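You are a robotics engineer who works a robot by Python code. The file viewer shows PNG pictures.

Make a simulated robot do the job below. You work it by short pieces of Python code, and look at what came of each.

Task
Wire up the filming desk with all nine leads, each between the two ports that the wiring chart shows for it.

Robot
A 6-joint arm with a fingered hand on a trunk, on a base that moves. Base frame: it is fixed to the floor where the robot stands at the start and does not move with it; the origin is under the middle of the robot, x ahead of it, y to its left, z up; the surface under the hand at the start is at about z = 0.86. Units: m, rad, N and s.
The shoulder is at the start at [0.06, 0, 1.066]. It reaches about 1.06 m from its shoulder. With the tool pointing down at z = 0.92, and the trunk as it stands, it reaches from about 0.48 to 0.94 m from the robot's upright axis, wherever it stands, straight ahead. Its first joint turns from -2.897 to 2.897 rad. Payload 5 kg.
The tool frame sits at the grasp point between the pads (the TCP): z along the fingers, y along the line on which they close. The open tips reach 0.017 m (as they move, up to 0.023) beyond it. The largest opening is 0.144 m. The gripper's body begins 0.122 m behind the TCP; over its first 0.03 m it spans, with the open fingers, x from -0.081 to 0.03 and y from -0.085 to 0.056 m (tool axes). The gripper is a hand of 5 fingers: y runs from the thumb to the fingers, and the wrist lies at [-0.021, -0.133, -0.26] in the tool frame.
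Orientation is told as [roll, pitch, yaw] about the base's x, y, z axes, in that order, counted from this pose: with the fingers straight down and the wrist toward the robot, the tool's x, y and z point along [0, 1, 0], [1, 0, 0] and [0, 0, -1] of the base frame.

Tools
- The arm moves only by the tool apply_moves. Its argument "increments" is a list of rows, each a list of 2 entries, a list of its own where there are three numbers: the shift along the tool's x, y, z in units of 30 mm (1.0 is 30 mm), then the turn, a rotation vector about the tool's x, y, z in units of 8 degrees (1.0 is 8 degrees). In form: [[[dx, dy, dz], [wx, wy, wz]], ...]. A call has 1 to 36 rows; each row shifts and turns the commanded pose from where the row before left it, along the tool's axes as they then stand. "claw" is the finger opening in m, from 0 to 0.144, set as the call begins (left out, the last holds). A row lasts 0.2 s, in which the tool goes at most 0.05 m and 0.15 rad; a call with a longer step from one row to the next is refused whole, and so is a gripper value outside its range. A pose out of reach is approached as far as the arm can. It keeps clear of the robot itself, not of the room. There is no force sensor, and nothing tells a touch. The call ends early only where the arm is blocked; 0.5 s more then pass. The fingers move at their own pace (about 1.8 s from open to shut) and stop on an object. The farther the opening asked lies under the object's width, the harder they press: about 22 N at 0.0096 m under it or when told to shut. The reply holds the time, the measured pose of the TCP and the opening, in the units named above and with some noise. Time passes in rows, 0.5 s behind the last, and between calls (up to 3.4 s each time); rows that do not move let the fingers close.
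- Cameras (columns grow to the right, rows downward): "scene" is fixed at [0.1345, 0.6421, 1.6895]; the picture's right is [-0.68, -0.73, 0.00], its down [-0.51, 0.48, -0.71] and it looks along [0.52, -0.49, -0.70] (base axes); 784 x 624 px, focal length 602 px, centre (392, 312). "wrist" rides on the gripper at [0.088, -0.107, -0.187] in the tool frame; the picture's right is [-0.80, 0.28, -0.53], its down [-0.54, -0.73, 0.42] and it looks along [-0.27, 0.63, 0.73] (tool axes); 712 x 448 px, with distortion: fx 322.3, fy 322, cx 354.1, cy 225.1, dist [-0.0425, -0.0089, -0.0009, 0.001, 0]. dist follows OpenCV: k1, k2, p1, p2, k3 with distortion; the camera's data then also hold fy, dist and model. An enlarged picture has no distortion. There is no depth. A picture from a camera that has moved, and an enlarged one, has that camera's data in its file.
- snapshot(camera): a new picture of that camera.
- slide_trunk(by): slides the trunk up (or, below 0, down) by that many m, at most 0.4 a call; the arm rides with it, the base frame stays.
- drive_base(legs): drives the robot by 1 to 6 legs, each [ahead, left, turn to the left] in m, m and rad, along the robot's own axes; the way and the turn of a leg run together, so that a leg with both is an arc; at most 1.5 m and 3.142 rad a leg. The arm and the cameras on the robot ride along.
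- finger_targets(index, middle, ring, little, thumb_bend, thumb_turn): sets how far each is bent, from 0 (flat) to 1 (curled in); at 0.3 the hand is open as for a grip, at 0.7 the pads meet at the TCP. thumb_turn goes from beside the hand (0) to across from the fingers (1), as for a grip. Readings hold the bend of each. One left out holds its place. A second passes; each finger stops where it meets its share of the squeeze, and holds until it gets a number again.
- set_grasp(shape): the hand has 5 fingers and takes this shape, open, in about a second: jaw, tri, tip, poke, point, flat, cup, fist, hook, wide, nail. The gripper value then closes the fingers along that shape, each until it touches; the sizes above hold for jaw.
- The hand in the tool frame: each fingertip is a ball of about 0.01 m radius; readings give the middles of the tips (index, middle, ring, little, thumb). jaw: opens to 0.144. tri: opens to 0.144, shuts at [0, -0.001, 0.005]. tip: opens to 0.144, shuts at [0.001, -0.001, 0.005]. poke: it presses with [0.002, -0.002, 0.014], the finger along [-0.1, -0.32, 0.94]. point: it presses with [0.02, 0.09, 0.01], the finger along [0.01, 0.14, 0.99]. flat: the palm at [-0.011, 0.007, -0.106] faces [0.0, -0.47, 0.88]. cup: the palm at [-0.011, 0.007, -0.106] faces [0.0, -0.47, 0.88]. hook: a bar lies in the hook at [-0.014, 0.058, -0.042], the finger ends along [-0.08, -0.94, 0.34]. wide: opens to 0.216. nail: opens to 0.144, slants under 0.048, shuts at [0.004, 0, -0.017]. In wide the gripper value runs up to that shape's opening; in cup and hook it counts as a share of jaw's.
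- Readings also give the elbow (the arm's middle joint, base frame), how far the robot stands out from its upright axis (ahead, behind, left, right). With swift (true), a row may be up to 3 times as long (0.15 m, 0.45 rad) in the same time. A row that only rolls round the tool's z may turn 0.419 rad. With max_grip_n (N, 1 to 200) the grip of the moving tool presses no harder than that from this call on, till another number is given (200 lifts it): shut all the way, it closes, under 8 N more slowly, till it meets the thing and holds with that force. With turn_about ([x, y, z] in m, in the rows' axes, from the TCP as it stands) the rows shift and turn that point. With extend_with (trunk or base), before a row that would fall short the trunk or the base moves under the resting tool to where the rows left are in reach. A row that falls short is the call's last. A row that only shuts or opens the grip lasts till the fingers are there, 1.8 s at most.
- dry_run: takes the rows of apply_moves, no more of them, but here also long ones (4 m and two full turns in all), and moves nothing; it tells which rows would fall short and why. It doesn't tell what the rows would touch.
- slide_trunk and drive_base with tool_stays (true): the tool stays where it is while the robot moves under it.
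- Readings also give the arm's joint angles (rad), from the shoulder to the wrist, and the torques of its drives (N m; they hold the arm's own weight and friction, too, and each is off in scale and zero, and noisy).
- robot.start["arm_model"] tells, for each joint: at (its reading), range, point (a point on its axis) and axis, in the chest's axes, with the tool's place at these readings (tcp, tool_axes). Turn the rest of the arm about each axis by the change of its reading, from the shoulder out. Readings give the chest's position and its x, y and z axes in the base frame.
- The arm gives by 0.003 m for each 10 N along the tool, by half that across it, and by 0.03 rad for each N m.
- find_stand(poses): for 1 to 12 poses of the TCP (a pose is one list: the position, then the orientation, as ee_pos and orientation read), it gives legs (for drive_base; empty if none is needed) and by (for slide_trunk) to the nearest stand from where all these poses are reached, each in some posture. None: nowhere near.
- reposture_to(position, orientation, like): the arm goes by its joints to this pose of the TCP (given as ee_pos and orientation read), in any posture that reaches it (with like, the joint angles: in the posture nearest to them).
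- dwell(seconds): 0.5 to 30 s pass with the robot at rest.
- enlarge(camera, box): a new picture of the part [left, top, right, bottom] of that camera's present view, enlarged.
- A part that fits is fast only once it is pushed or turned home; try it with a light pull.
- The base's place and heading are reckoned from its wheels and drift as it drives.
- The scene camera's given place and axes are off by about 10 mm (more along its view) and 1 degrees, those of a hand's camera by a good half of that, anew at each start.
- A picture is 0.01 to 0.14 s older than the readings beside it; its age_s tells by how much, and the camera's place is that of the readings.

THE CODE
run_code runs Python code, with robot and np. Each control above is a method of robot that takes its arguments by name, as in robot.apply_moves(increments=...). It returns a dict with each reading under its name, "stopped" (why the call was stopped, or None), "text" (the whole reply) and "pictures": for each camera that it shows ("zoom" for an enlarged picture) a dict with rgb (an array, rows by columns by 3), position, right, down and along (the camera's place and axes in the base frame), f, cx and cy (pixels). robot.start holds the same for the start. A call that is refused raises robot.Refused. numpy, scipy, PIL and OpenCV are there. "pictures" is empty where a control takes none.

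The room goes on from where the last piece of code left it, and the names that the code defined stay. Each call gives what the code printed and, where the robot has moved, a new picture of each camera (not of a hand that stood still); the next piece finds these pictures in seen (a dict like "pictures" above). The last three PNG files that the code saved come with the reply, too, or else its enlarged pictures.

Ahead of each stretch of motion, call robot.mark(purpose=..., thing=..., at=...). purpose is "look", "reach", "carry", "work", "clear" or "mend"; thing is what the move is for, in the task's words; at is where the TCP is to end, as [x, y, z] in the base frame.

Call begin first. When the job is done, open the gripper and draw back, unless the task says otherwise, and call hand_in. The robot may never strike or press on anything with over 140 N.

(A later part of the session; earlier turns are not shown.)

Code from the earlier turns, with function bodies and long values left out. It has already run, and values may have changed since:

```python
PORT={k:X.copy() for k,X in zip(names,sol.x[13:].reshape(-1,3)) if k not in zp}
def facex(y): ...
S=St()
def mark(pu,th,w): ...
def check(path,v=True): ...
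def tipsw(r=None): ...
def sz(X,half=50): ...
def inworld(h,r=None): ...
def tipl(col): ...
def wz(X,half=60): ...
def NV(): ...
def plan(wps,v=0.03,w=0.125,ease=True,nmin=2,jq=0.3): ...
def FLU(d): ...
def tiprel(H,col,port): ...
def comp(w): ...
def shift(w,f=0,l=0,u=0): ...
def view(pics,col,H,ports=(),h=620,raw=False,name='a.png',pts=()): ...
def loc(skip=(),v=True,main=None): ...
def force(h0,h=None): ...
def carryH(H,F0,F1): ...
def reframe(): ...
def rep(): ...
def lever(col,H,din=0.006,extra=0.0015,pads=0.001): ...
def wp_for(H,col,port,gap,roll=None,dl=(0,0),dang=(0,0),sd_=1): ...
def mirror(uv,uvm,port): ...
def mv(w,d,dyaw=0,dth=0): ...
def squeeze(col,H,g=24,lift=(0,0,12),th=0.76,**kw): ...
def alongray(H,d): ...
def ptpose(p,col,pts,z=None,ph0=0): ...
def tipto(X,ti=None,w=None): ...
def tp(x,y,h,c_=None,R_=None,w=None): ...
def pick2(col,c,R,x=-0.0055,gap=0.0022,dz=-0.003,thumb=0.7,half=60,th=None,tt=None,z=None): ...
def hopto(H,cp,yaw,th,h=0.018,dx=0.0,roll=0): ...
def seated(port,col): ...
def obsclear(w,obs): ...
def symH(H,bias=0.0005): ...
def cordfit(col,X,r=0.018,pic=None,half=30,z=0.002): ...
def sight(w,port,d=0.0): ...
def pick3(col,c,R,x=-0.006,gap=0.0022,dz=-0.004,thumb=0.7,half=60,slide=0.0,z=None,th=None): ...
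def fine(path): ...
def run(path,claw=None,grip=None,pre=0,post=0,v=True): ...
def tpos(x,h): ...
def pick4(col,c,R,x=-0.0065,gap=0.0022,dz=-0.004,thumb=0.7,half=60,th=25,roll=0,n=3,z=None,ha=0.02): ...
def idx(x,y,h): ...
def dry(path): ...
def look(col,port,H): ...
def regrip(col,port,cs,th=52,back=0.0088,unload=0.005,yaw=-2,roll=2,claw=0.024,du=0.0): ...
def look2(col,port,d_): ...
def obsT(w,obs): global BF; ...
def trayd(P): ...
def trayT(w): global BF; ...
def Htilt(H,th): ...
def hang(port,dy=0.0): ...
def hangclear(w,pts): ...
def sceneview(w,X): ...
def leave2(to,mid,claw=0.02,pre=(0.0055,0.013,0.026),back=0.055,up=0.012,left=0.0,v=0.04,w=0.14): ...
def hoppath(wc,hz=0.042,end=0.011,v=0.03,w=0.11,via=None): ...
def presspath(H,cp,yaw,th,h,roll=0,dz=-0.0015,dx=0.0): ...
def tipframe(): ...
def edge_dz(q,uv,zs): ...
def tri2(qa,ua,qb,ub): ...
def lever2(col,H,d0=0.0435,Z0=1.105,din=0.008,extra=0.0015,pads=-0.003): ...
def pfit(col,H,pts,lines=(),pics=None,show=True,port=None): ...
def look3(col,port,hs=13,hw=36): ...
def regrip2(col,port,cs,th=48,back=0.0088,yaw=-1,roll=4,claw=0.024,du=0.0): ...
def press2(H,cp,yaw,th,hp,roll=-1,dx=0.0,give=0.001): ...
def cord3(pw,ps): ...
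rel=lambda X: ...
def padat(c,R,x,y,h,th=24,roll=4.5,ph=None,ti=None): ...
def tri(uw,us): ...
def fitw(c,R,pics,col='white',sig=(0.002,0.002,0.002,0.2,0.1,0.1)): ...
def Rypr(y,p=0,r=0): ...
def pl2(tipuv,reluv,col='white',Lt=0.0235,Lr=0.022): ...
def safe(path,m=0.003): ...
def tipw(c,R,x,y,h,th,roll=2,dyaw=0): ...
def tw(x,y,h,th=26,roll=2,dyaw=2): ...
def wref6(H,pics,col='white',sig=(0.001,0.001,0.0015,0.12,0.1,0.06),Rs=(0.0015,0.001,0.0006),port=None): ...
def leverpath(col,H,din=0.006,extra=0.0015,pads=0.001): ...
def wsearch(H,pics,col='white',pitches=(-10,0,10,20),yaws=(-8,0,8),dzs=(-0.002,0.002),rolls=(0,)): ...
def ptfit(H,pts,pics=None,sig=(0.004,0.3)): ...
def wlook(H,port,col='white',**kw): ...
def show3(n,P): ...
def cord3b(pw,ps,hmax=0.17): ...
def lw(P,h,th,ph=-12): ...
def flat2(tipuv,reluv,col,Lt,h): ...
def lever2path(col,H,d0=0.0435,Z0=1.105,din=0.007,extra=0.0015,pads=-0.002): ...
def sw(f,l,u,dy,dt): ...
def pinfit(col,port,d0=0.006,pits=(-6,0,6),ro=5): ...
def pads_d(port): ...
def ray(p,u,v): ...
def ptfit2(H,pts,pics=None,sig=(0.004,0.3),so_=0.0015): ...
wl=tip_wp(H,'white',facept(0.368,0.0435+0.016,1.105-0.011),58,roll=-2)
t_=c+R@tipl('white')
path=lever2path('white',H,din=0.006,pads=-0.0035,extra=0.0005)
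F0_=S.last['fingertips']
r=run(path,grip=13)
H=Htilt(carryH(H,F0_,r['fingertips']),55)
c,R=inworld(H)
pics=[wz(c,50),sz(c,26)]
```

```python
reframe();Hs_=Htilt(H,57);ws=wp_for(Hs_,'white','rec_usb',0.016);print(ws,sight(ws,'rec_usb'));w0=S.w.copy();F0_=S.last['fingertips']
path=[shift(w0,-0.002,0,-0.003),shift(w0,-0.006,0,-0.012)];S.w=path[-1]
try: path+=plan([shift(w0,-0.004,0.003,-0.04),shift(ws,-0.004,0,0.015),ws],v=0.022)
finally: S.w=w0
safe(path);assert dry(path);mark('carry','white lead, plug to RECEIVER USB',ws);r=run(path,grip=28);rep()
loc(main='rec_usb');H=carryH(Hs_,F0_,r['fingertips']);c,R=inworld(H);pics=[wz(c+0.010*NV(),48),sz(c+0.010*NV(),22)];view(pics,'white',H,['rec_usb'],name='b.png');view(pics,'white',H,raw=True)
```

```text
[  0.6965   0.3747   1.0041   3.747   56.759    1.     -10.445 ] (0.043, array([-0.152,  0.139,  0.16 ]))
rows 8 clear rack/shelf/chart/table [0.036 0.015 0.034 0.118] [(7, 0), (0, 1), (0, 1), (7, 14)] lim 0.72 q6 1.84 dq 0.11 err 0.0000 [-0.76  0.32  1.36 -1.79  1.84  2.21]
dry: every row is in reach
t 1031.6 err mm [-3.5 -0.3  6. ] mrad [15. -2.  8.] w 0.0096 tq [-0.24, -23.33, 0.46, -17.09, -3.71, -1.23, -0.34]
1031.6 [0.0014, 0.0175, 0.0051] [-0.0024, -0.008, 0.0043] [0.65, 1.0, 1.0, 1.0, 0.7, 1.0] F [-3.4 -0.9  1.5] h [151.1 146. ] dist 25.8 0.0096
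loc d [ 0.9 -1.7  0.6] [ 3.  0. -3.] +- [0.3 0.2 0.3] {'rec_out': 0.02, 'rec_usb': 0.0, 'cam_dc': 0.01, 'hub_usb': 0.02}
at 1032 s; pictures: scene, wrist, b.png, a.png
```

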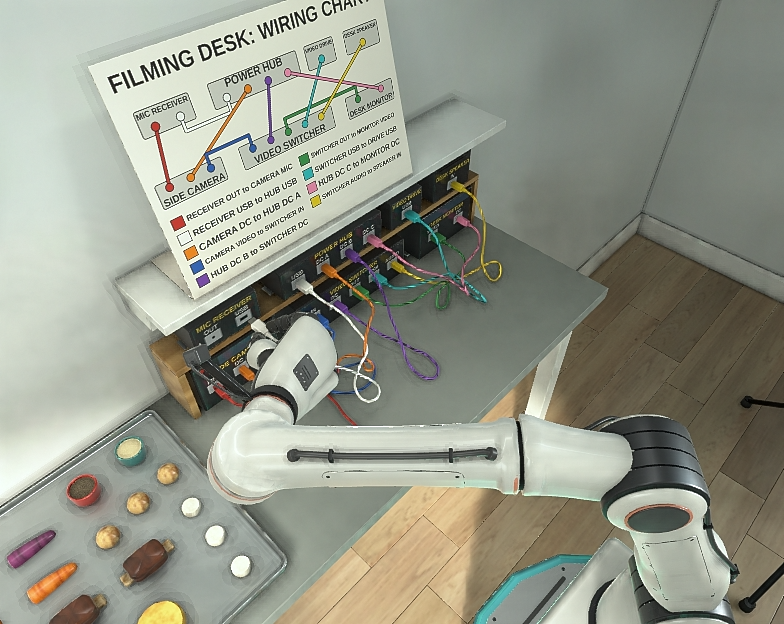

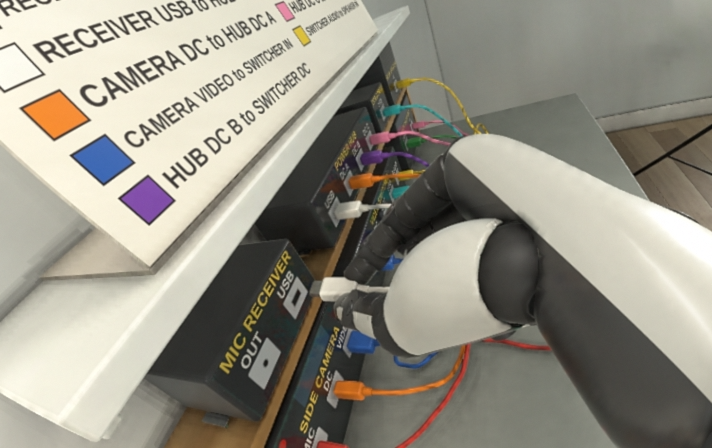

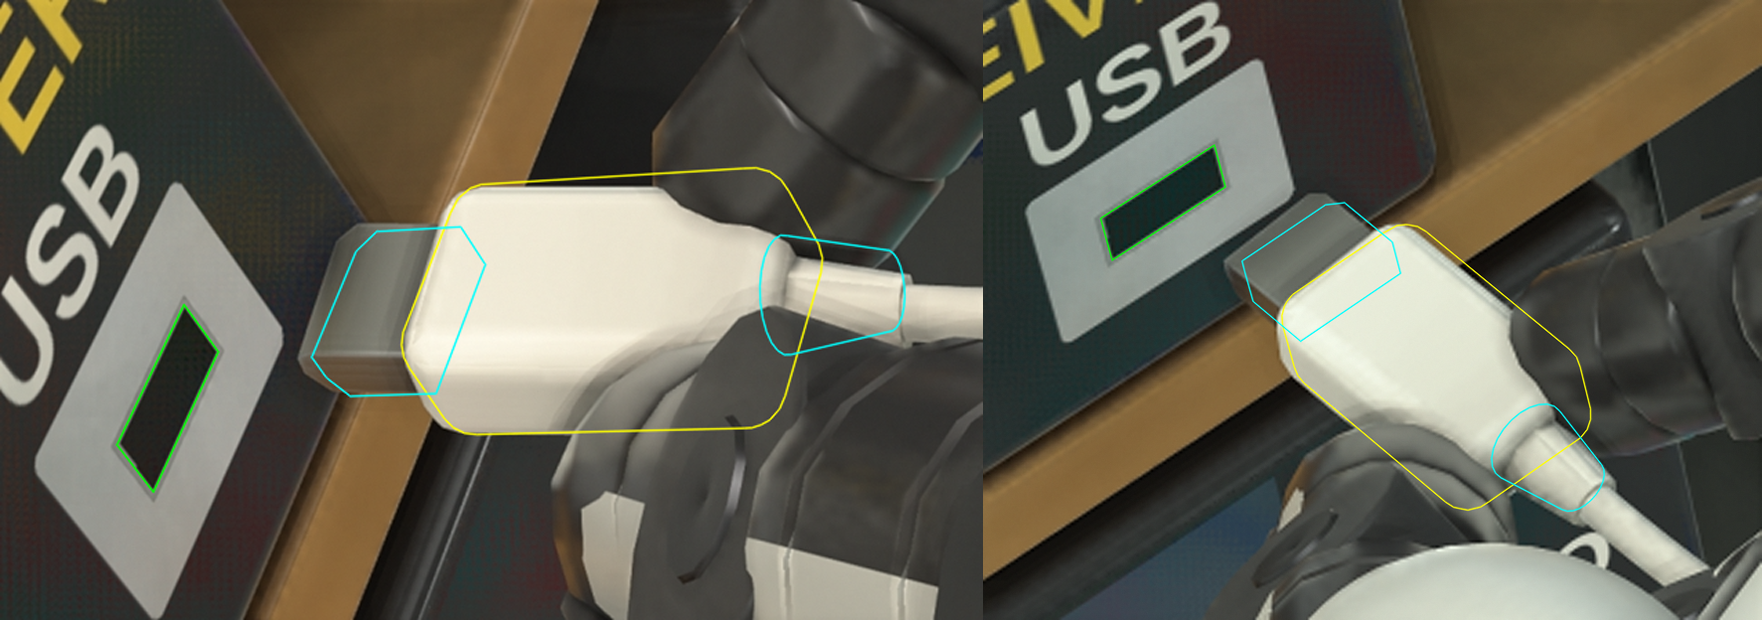

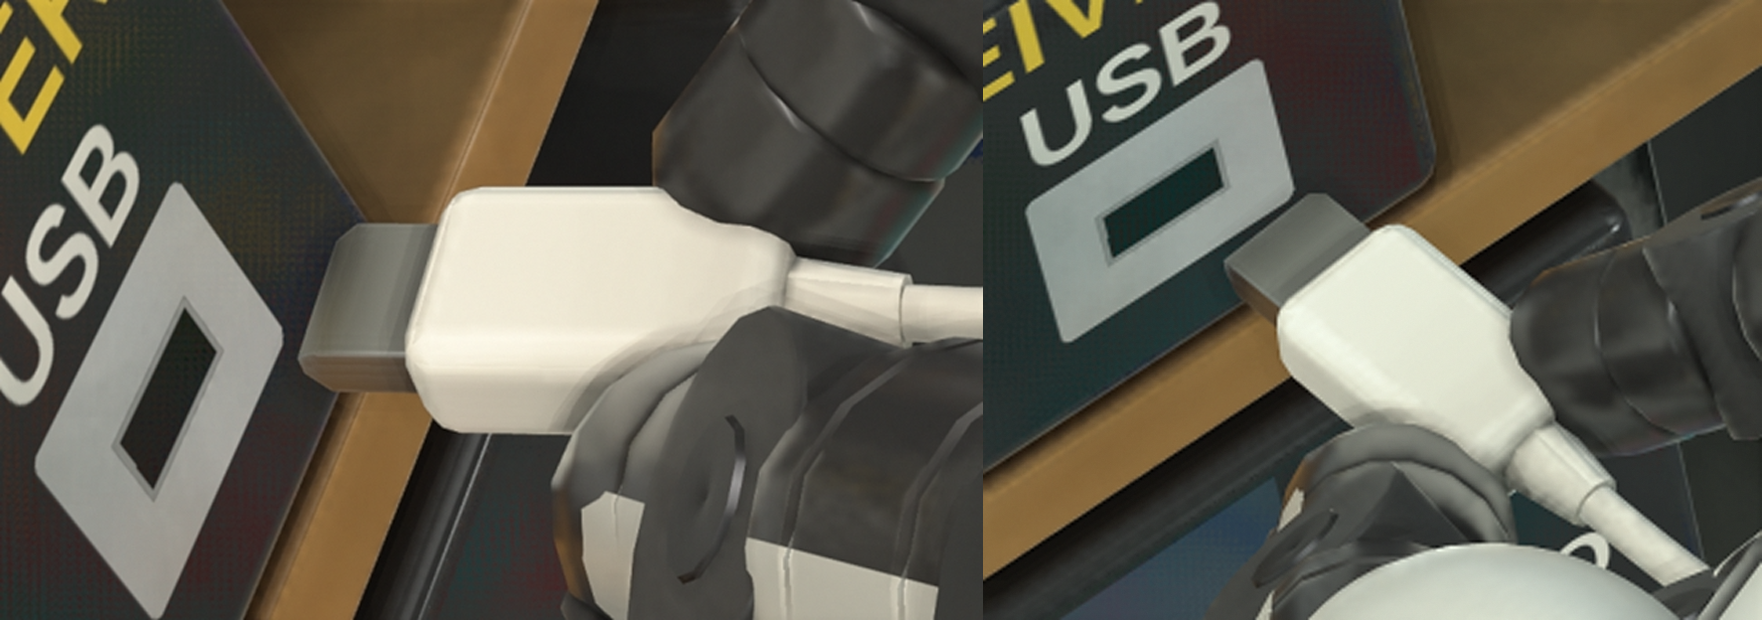

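```python
H=ptfit2(H,[((22,6,2.25),(316,355)),((22,-6,2.25),(358,225)),((22,6,-2.25),(338,391)),((-22,0,0),(905,308)),((22,6,2.25),(1238,265)),((22,-6,2.25),(1326,195)),((22,6,-2.25),(1240,294)),((14,6,2.25),(1283,305)),((-22,0,0),(1599,504))],so_=0.0003)
print(*tiprel(H,'white','rec_usb'))
H=wref6(H,pics,sig=(0.0005,0.0005,0.0007,0.05,0.04,0.03),Rs=(0.0008,0.0005,0.0004),port='rec_usb')
```

```text
res [-1.  -0.2  0.6  0.4 -1.6  0.3  1.6 -0.3 -2.2 -0.2  1.8 -0.9 -0.7 -0.7  3.1  3.1 -1.6 -1.2] off [0.1 0.1 0.1]
[0.7027 0.3716 1.0135] h 152.3 [ 6.  -7.3 -1.2] tilt 49.4
tips in plug frame (mm) [[-9.0, -11.3, 0.3], [-8.8, 14.1, -4.2]]
[-18.84  -1.37   8.34] [ 6.  -7.3 -1.2]
fit d [ 0.2  0.4 -0. ] [-0.3 -1.3  0. ] +- [0.3 0.3 0.4] [2.1 1.2 0.9] n [55, 72, 46, 69] rms 0.11
[0.7029 0.372  1.0135] h 152.3 [ 6.  -8.6 -1.6] tilt 48.1
tips in plug frame (mm) [[-9.2, -11.7, 0.5], [-9.1, 13.7, -3.9]]
tip [-18.74  -0.94   8.88] [ 6.  -8.6 -1.6]
at 1032 s; pictures: a.png
```

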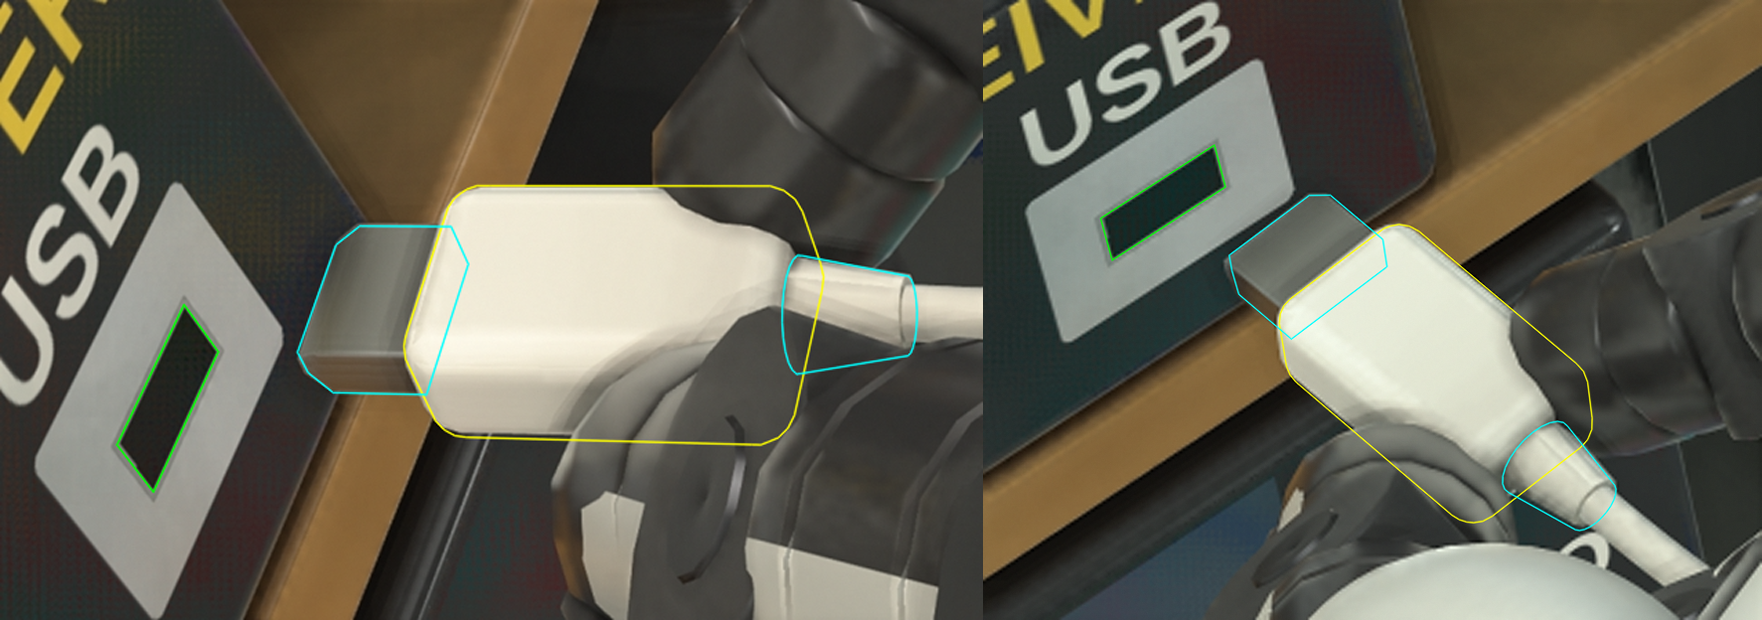

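```python
reframe();wb=comp(wp_for(H,'white','rec_usb',0.0022));print(S.w,wb,sight(wb,'rec_usb'));check([shift(wb,0.022)])
path=[S.w+(shift(wb,-0.008)-S.w)*0.5,shift(wb,-0.008),shift(wb,-0.003),wb];safe(path);mark('carry','white lead, plug to RECEIVER USB',shift(wb,0.0117));run(path);h1=S.last;rep()
loc(main='rec_usb');X=PORT['rec_usb']-0.012*NV();pics=[wz(X,44),sz(X,20)]
H=wref6(H,pics,sig=(0.001,0.001,0.001,0.06,0.06,0.05),Rs=(0.0015,0.001,0.0006,0.0004),port='rec_usb')
```

```text
[  0.6966   0.3739   1.0039   3.7951  56.6893   1.     -12.2464] [  0.7123   0.3775   0.9999   1.9077  47.9588   1.     -10.8548] (0.01, array([-0.101,  0.143,  0.172]))
rows 1 clear rack/shelf/chart/table [-0.002  0.021  0.04   0.127] [(0, 1), (0, 7), (0, 7), (0, 14)] lim 0.85 q6 2.01 dq 0.39 err 0.0000 [-0.7   0.53  0.98 -1.76  2.01  1.88]
rows 4 clear rack/shelf/chart/table [0.02  0.04  0.057 0.123] [(3, 1), (3, 7), (3, 7), (0, 14)] lim 0.84 q6 1.92 dq 0.15 err 0.0000 [-0.73  0.47  1.08 -1.76  2.02  1.92]
t 1032.7 err mm [-3.3 -1.4  5.5] mrad [17.  1.  9.] w 0.0096 tq [-0.53, -27.4, 0.55, -16.42, -3.44, -1.55, -0.28]
1032.7 [0.0014, 0.0175, 0.0051] [-0.0024, -0.008, 0.0043] [0.65, 1.0, 1.0, 1.0, 0.7, 1.0] F [-4.6  0.4  2.4] h [146.2 141.8] dist 25.8 0.0096
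loc d [-0.9 -0.3  1. ] [ 1.  4. -3.] +- [0.2 0.2 0.3] {'rec_out': 0.03, 'rec_usb': 0.0, 'cam_dc': 0.03, 'hub_usb': 0.01}
fit d [-0.4  0.4  0.4] [-0.5 -1.2  0.3] +- [0.4 0.4 0.5] [2.3 1.5 1.2] n [55, 66, 25, 58] rms 0.11
[0.7169 0.3757 1.0083] h 147.1 [ 2.7 -0.8 -0.4] tilt 46.8
tips in plug frame (mm) [[-8.8, -12.1, 0.1], [-8.7, 13.3, -4.1]]
tip [-4.25  0.89  0.49] [ 2.7 -0.8 -0.4]
at 1033 s; pictures: scene, wrist, a.png
```

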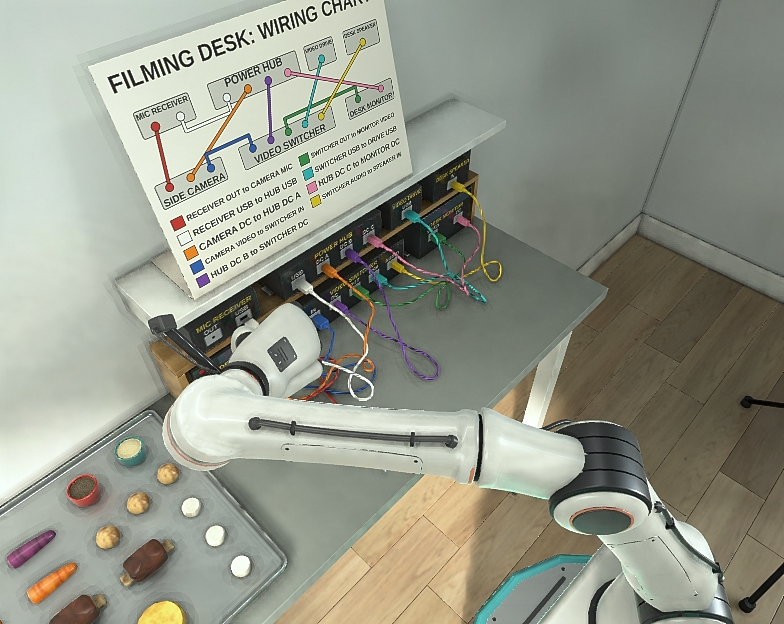

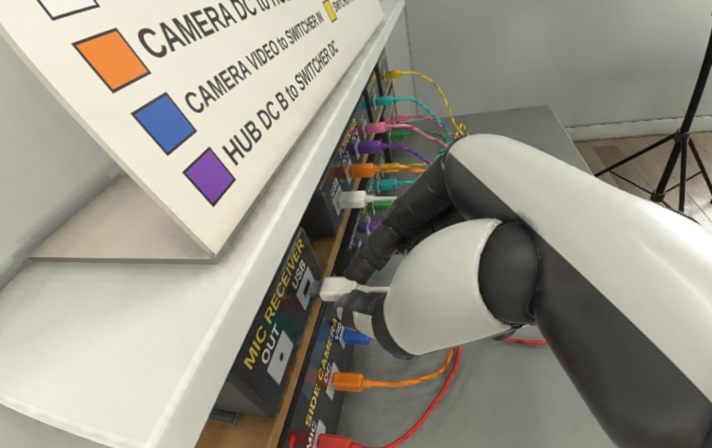

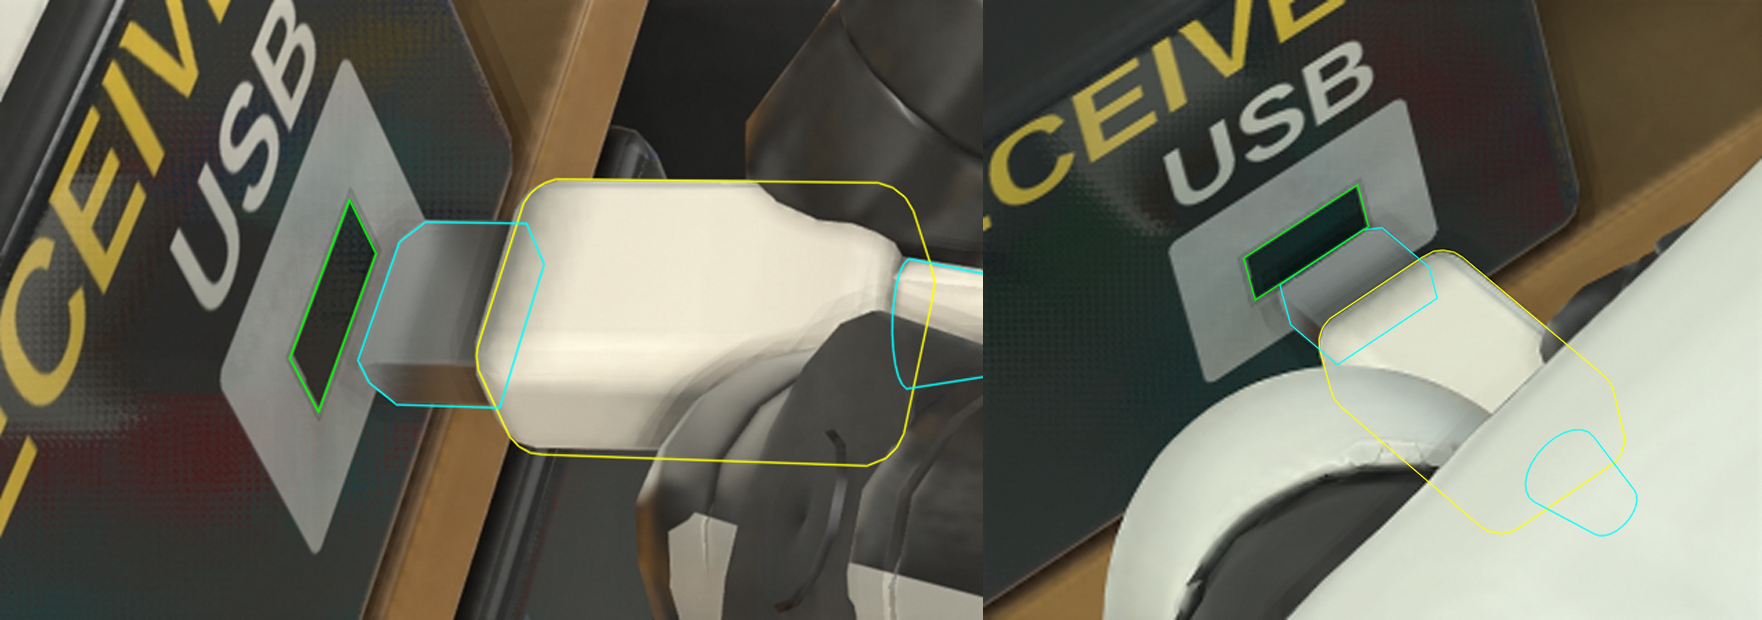

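```python
mark('work','white lead, plug into RECEIVER USB',shift(S.w,0.014))
w0=S.w.copy();path=[shift(w0,0.0015,-0.0007,-0.0003),shift(w0,0.0035,-0.0008,-0.0003),shift(w0,0.0055,-0.0008,-0.0003),shift(w0,0.0075,-0.0008,-0.0003)]
run(path);print(force(h1)[0]);H=wlook(H,'rec_usb')
```

```text
t 1033.8 err mm [-4.3  0.5  6. ] mrad [17.  1.  8.] w 0.0086 tq [0.55, -26.48, 1.26, -16.51, -3.92, -2.32, -0.17]
[ 4.7 -0.5 -0.1]
tips in plug frame (mm) [[-8.3, -11.2, -0.2], [-11.9, 13.0, -6.9]]
tip [2.25 0.44 0.78] [ 2.3 -1.  -0.4] tilt 46.9
at 1034 s; pictures: scene, wrist, a.png
```

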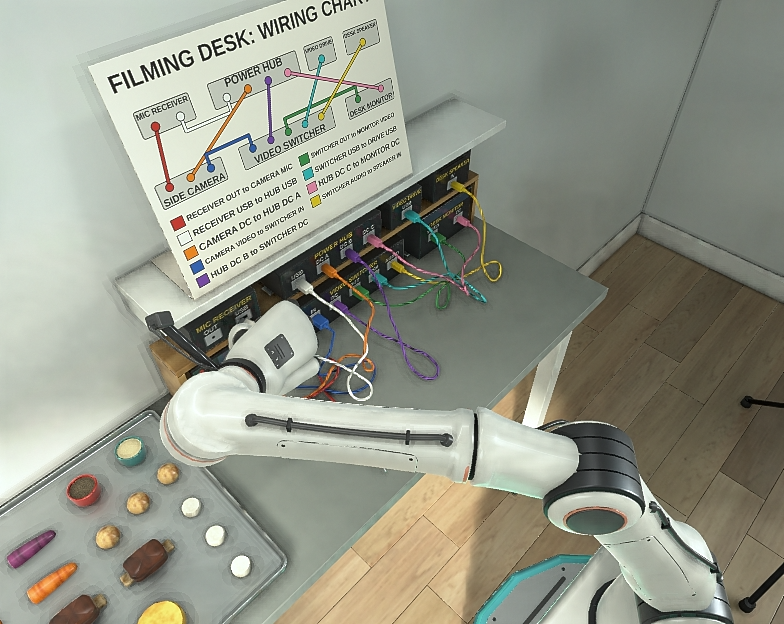

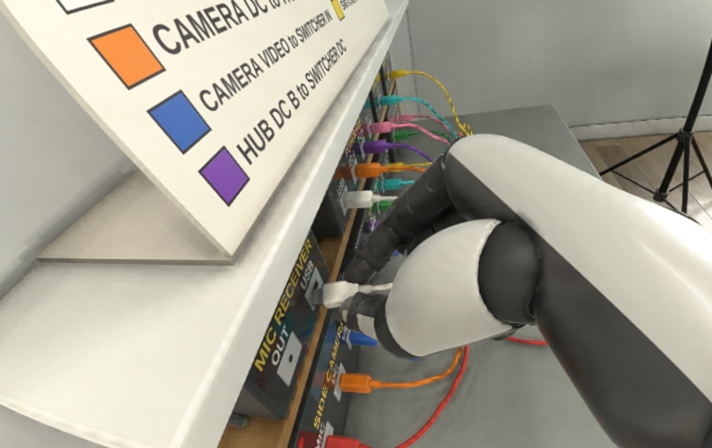

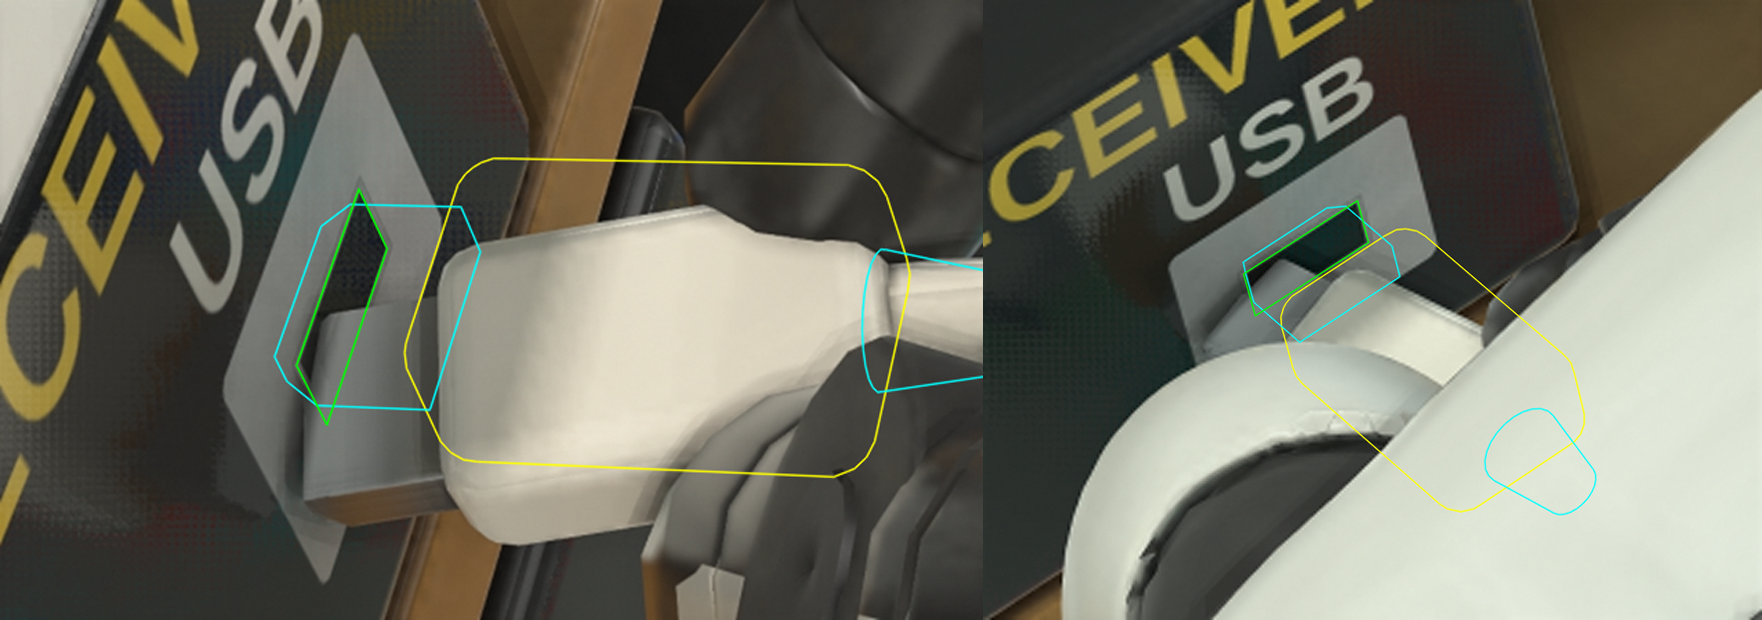

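```python
mark('mend','white lead, plug at RECEIVER USB',shift(S.w,-0.008))
w0=S.w.copy();run([shift(w0,-0.003,-0.0005),shift(w0,-0.006,-0.001),shift(w0,-0.008,-0.0015)]);rep();print(force(h1)[0])
loc(main='rec_usb');X=PORT['rec_usb']-0.014*NV();pics=[wz(X,46),sz(X,21)];view(pics,'white',H,['rec_usb'],name='b.png');view(pics,'white',H,raw=True)
```

```text
t 1034.9 err mm [-3.3 -0.8  4.6] mrad [18. -1.  8.] w 0.0085 tq [-0.39, -26.72, 0.88, -16.14, -3.46, -1.68, -0.28]
1034.9 [0.0012, 0.0165, 0.0053] [-0.0004, -0.009, 0.0046] [0.66, 1.0, 1.0, 1.0, 0.7, 1.0] F [-3.4  0.3  1.9] h [144.6 141.8] dist 25.6 0.0085
[ 1.2 -0.1 -0.5]
loc d [0.  0.1 2. ] [ 0.  1. -0.] +- [0.2 0.2 0.3] {'rec_out': 0.05, 'rec_usb': 0.01, 'cam_dc': 0.01, 'hub_usb': 0.01}
at 1035 s; pictures: scene, wrist, b.png, a.png
```

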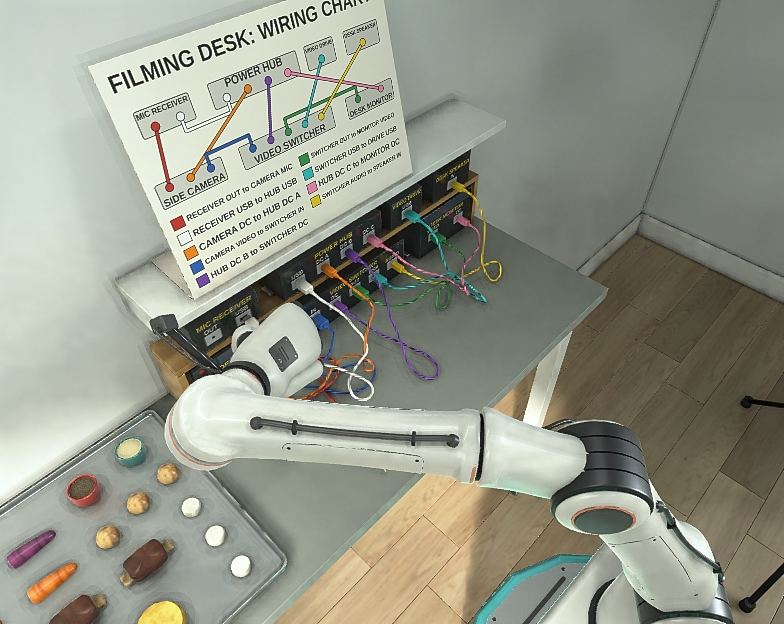

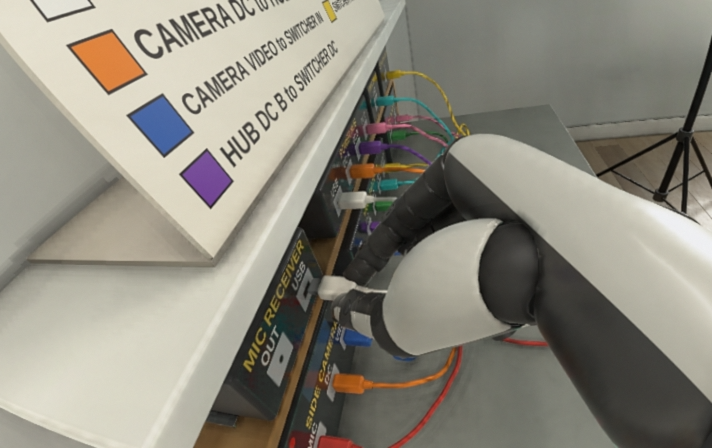

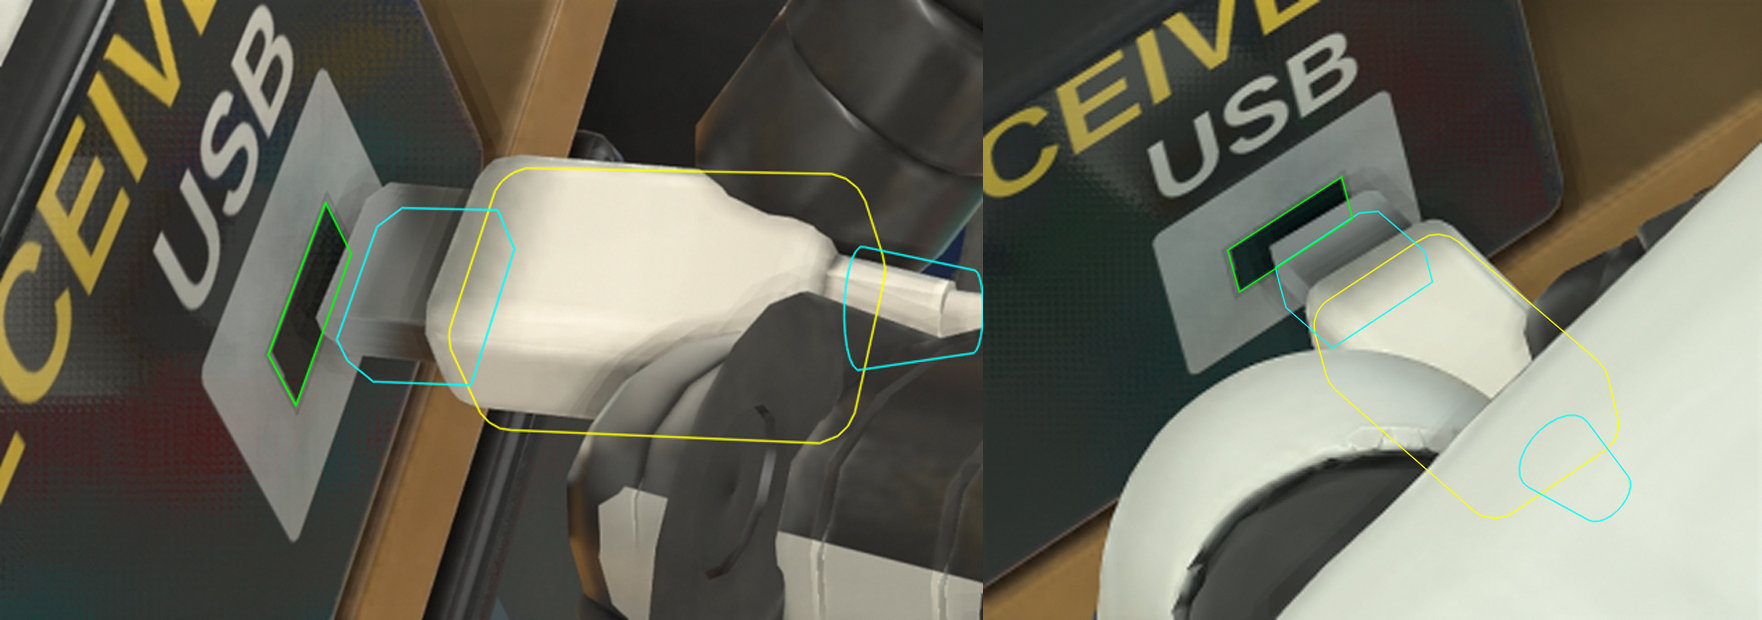

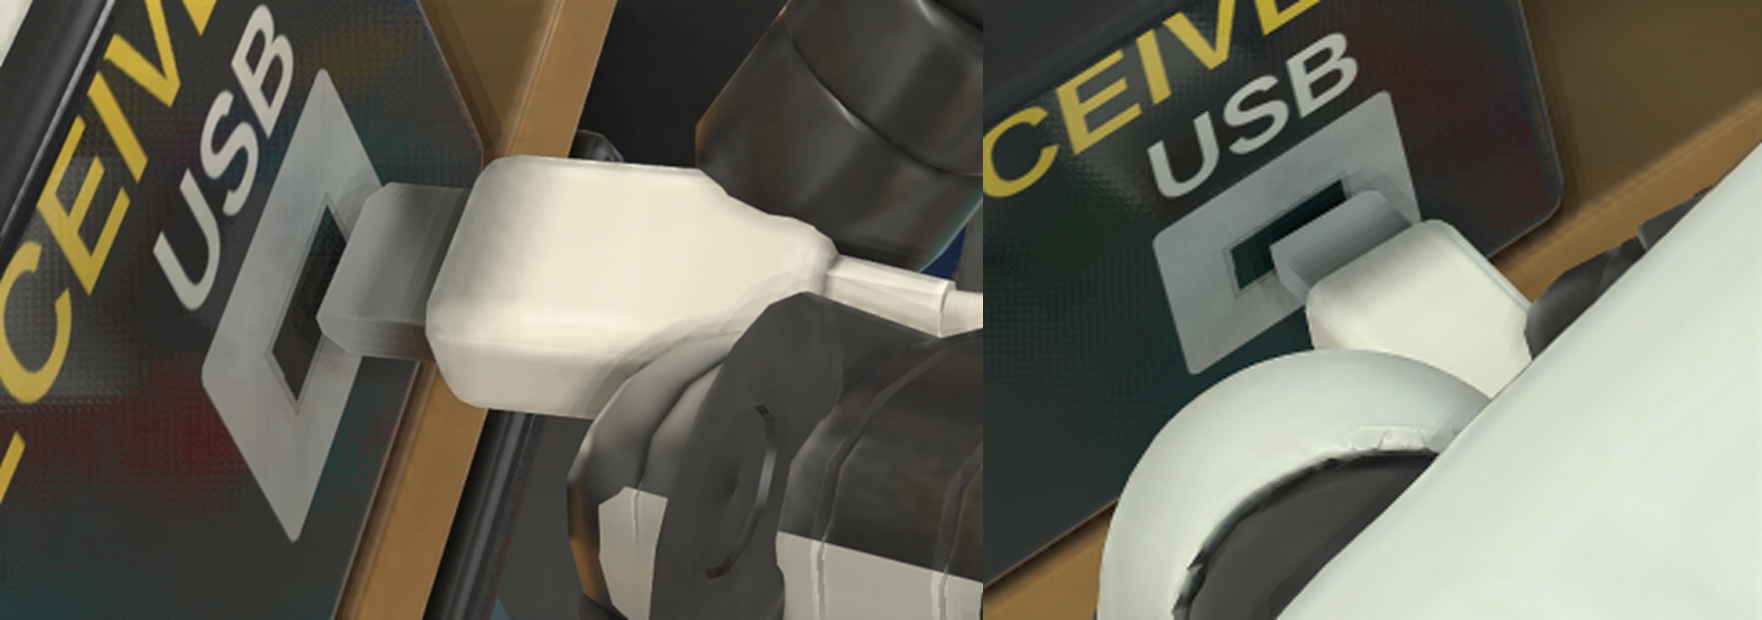

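```python
H=ptfit2(H,[((22,6,2.25),(335,318)),((22,-6,2.25),(388,183)),((22,6,-2.25),(352,355)),((-22,0,0),(945,308)),((22,6,2.25),(1278,251)),((22,-6,2.25),(1378,192)),((14,6,2.25),(1309,287))],so_=0.0003)
print(*tiprel(H,'white','rec_usb'))
H=wref6(H,pics,sig=(0.0005,0.0005,0.0007,0.05,0.04,0.03),Rs=(0.0008,0.0005,0.0004),port='rec_usb')
for h in S.hist[-4:]: print(h['t'],np.round(h['joint angles'],4).tolist(),np.round(h.get('ee_raw',[h['ee_pos']])[0],4))
```

```text
res [-1.7 -0.5  1.6  0.2  0.3  0.3 -0.6 -0.4 -2.9 -1.   0.5 -1.   2.7  2.5] off [ 0.2 -0.   0.2]
[0.7178 0.3754 1.0111] h 149.8 [-2.9  2.6 -0.1] tilt 51.5
tips in plug frame (mm) [[-7.6, -12.9, -3.6], [-8.3, 12.5, -6.4]]
[-3.55 -1.81  1.86] [-2.9  2.6 -0.1]
fit d [ 0.2  0.1 -0.3] [ 0.9 -1.7  0.3] +- [0.3 0.2 0.4] [2.  1.2 0.8] n [54, 67, 35, 54] rms 0.12
[0.718  0.3754 1.0107] h 149.5 [-2.6  0.9  0.8] tilt 49.7
tips in plug frame (mm) [[-8.0, -13.0, -2.8], [-8.6, 12.4, -6.0]]
tip [-3.3  -1.62  2.2 ] [-2.6  0.9  0.8]
1031.6 [-0.761, 0.298, 0.0, 1.372, -1.773, 1.829, 2.218] [0.6896 0.3788 1.0123]
1032.7 [-0.728, 0.445, 0.0, 1.087, -1.742, 2.004, 1.922] [0.7063 0.3815 1.0083]
1033.8 [-0.721, 0.463, 0.0, 1.063, -1.74, 1.998, 1.915] [0.7128 0.3829 1.0085]
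1034.9 [-0.726, 0.438, 0.0, 1.101, -1.738, 1.995, 1.932] [0.7059 0.3798 1.0071]
at 1035 s; pictures: a.png
```

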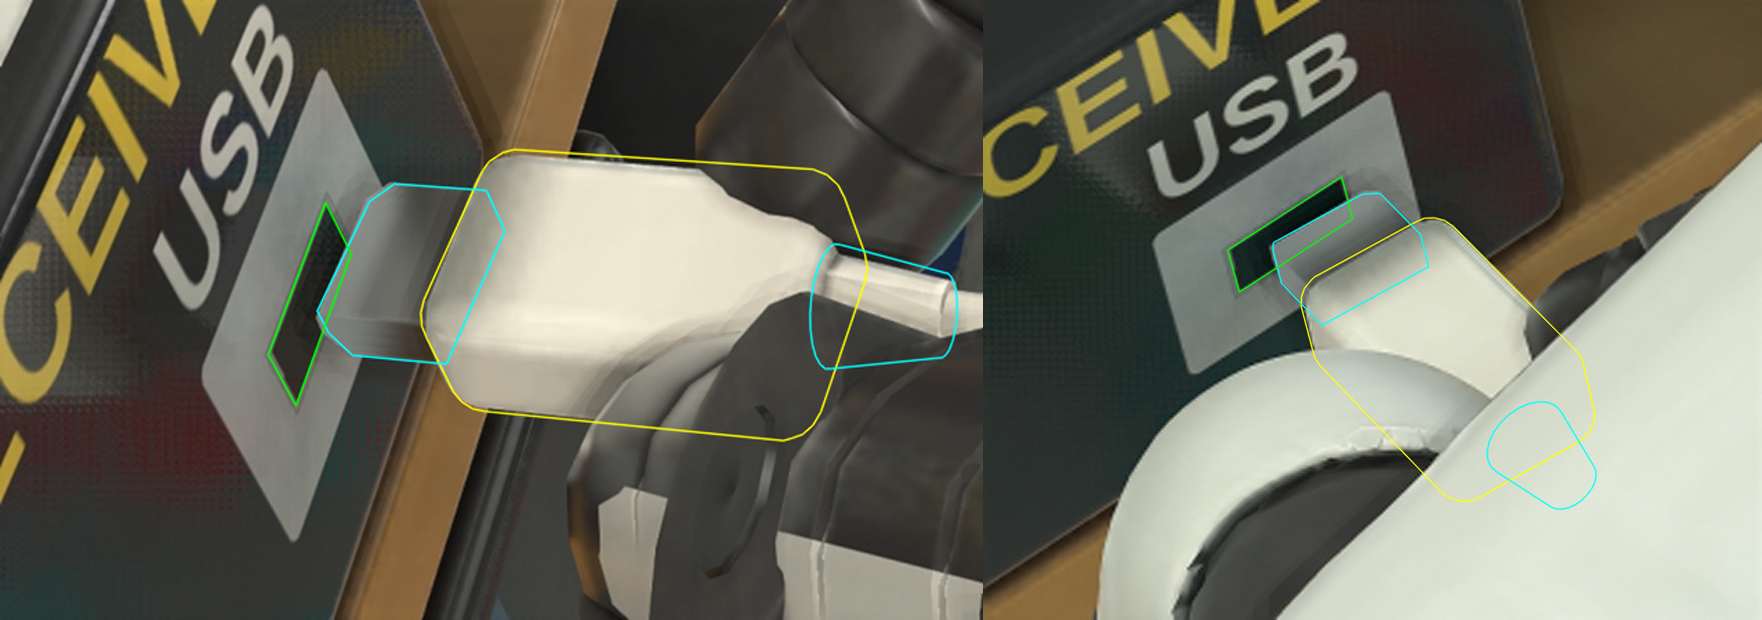

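```python
X=PORT['rec_usb']-0.005*NV();pics=[wz(X,22),sz(X,11)]
def enh(p,g=1.9):
    q=dict(p);a=p['rgb'].astype(float);q['rgb']=np.clip((a-20)*g,0,255).astype(np.uint8);return q
view([enh(p) for p in pics],'white',H,['rec_usb'],name='b.png');view([enh(p) for p in pics],'white',H,raw=True);S.pics=pics
```

```text
at 1035 s; pictures: b.png, a.png
```

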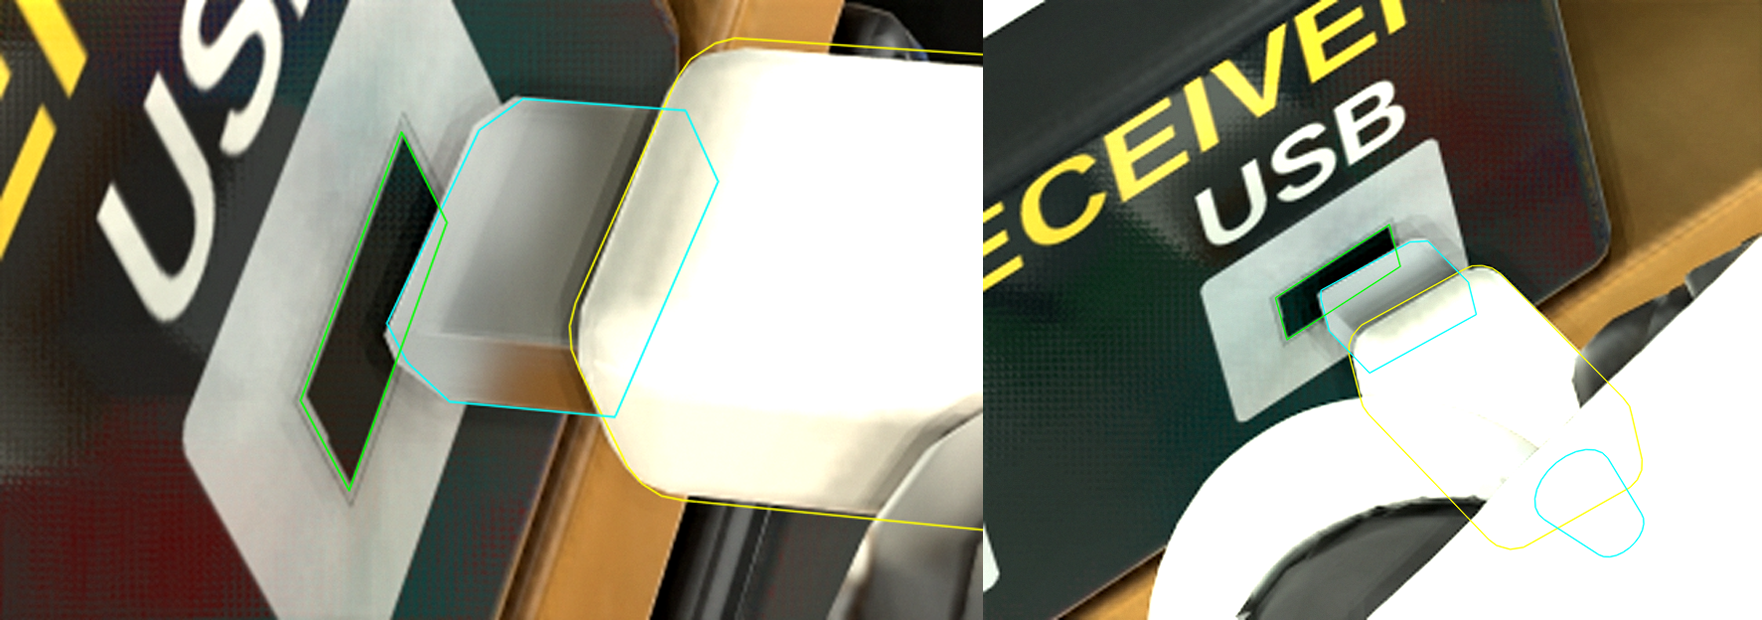

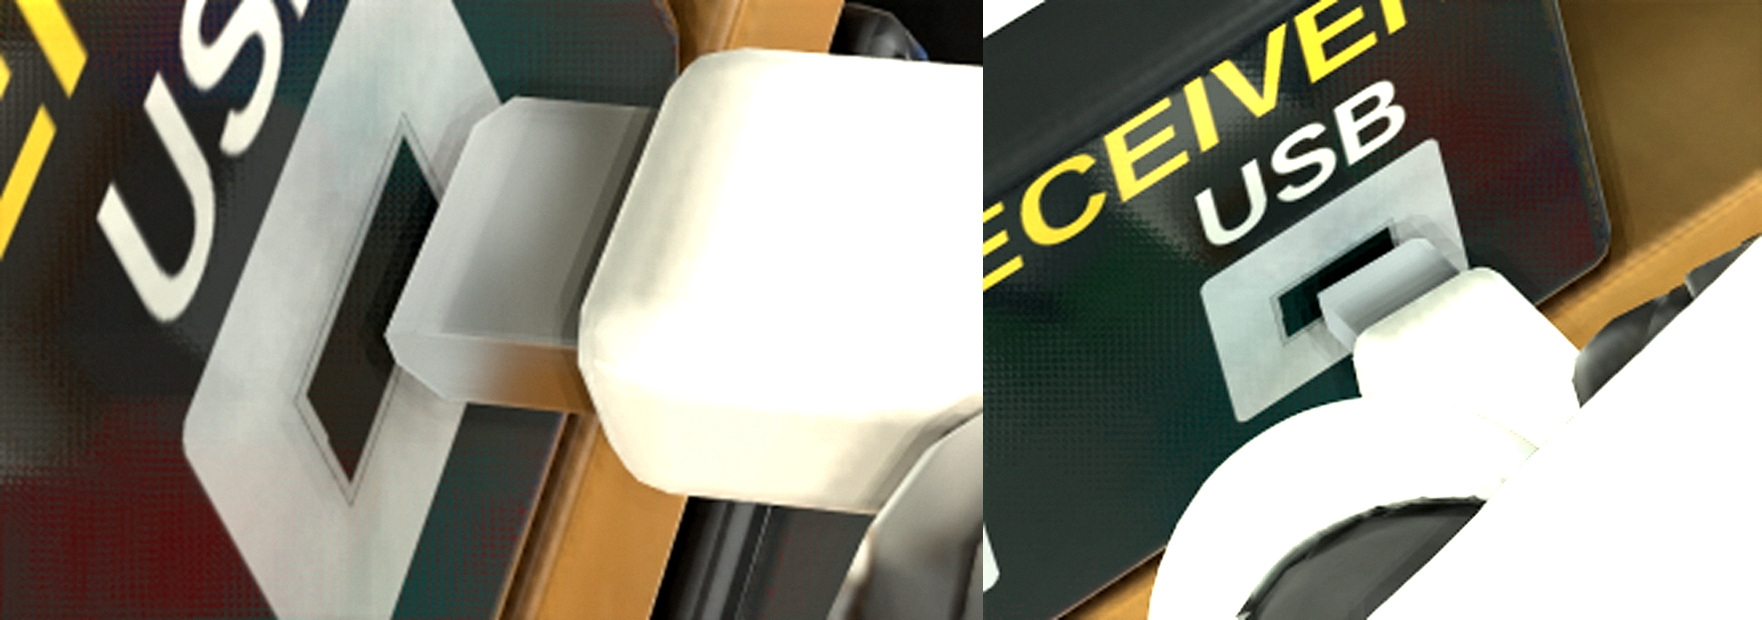

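```python
def rel3(uw,us,port): X,e=tri(uw,us);return (FLU(X-PORT[port])*1000).round(2),round(e,2)
print('pin R',rel3((474,128),(1411,239),'rec_usb'),'pin L',rel3((385,331),(1319,292),'rec_usb'))
print('sock R',rel3((403,133),(1390,227),'rec_usb'),'sock L',rel3((303,400),(1279,298),'rec_usb'))
print('plate TL',rel3((183,440),(1201,289),'rec_usb'))
print('chamfer R',rel3((513,97),(1428,240),'rec_usb'))
```

```text
pin R (array([-3.19, -7.06,  3.03]), np.float64(0.04)) pin L (array([-2.74,  3.54,  3.31]), np.float64(0.02))
sock R (array([-0.07, -6.79,  2.84]), np.float64(0.09)) sock L (array([0.3 , 6.31, 2.37]), np.float64(0.01))
plate TL (array([-0.12, 14.  , 10.08]), np.float64(0.11))
chamfer R (array([-5.09, -7.87,  3.86]), np.float64(0.11))
at 1035 s; pictures: none, as the robot has not moved
```

```python
reframe();wb=comp(wp_for(H,'white','rec_usb',0.0015,dl=(-0.0003,0),dang=(-2,0)));print(S.w,wb)
path=[shift((S.w+wb)/2,-0.001),shift(wb,-0.0008),wb];safe(path);mark('mend','white lead, plug at RECEIVER USB',wb);run(path);h1=S.last
def usblook(H,port='rec_usb',fitit=True):
    loc(main=port);X=PORT[port]-0.012*NV();pics=[wz(X,44),sz(X,20)]
    H=wref6(H,pics,sig=(0.001,0.001,0.001,0.05,0.05,0.05),Rs=(0.0015,0.001,0.0006,0.0004),port=port)
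    X=PORT[port]-0.005*NV();pics=[wz(X,24),sz(X,11)];view([enh(p,1.6) for p in pics],'white',H,[port],name='b.png');view([enh(p,1.6) for p in pics],'white',H,raw=True);S.pics=pics;return H
H=usblook(H)
```

```text
[ 0.7128  0.3762  1.     -1.5387 48.6471  1.     -7.3457] [ 0.7146  0.3759  0.9973  1.3591 49.5148  1.     -8.1868]
rows 3 clear rack/shelf/chart/table [0.017 0.044 0.061 0.123] [(2, 1), (0, 7), (0, 7), (1, 14)] lim 0.90 q6 1.91 dq 0.05 err 0.0000 [-0.72  0.41  1.18 -1.73  1.91  1.99]
t 1035.8 err mm [-1.9 -0.2  4.9] mrad [10. -0.  3.] w 0.0087 tq [0.08, -25.15, 0.47, -17.19, -3.61, -1.36, -0.4]
loc d [-1.7 -1.3  1.8] [ 4. -0. -0.] +- [0.4 0.4 0.5] {'rec_out': 0.01, 'rec_usb': 0.01, 'cam_dc': 0.03}
fit d [-0.1 -0.  -0.9] [-0.2 -0.4  0.9] +- [0.4 0.3 0.5] [2.  1.4 1. ] n [55, 68, 40, 58] rms 0.11
[0.7192 0.3748 1.0074] h 146.2 [ 1.1 -0.5 -0.5] tilt 49.1
tips in plug frame (mm) [[-8.1, -12.8, -1.9], [-8.8, 12.7, -5.3]]
tip [-2.03 -0.87 -0.51] [ 1.1 -0.5 -0.5]
at 1036 s; pictures: scene, wrist, b.png, a.png
```

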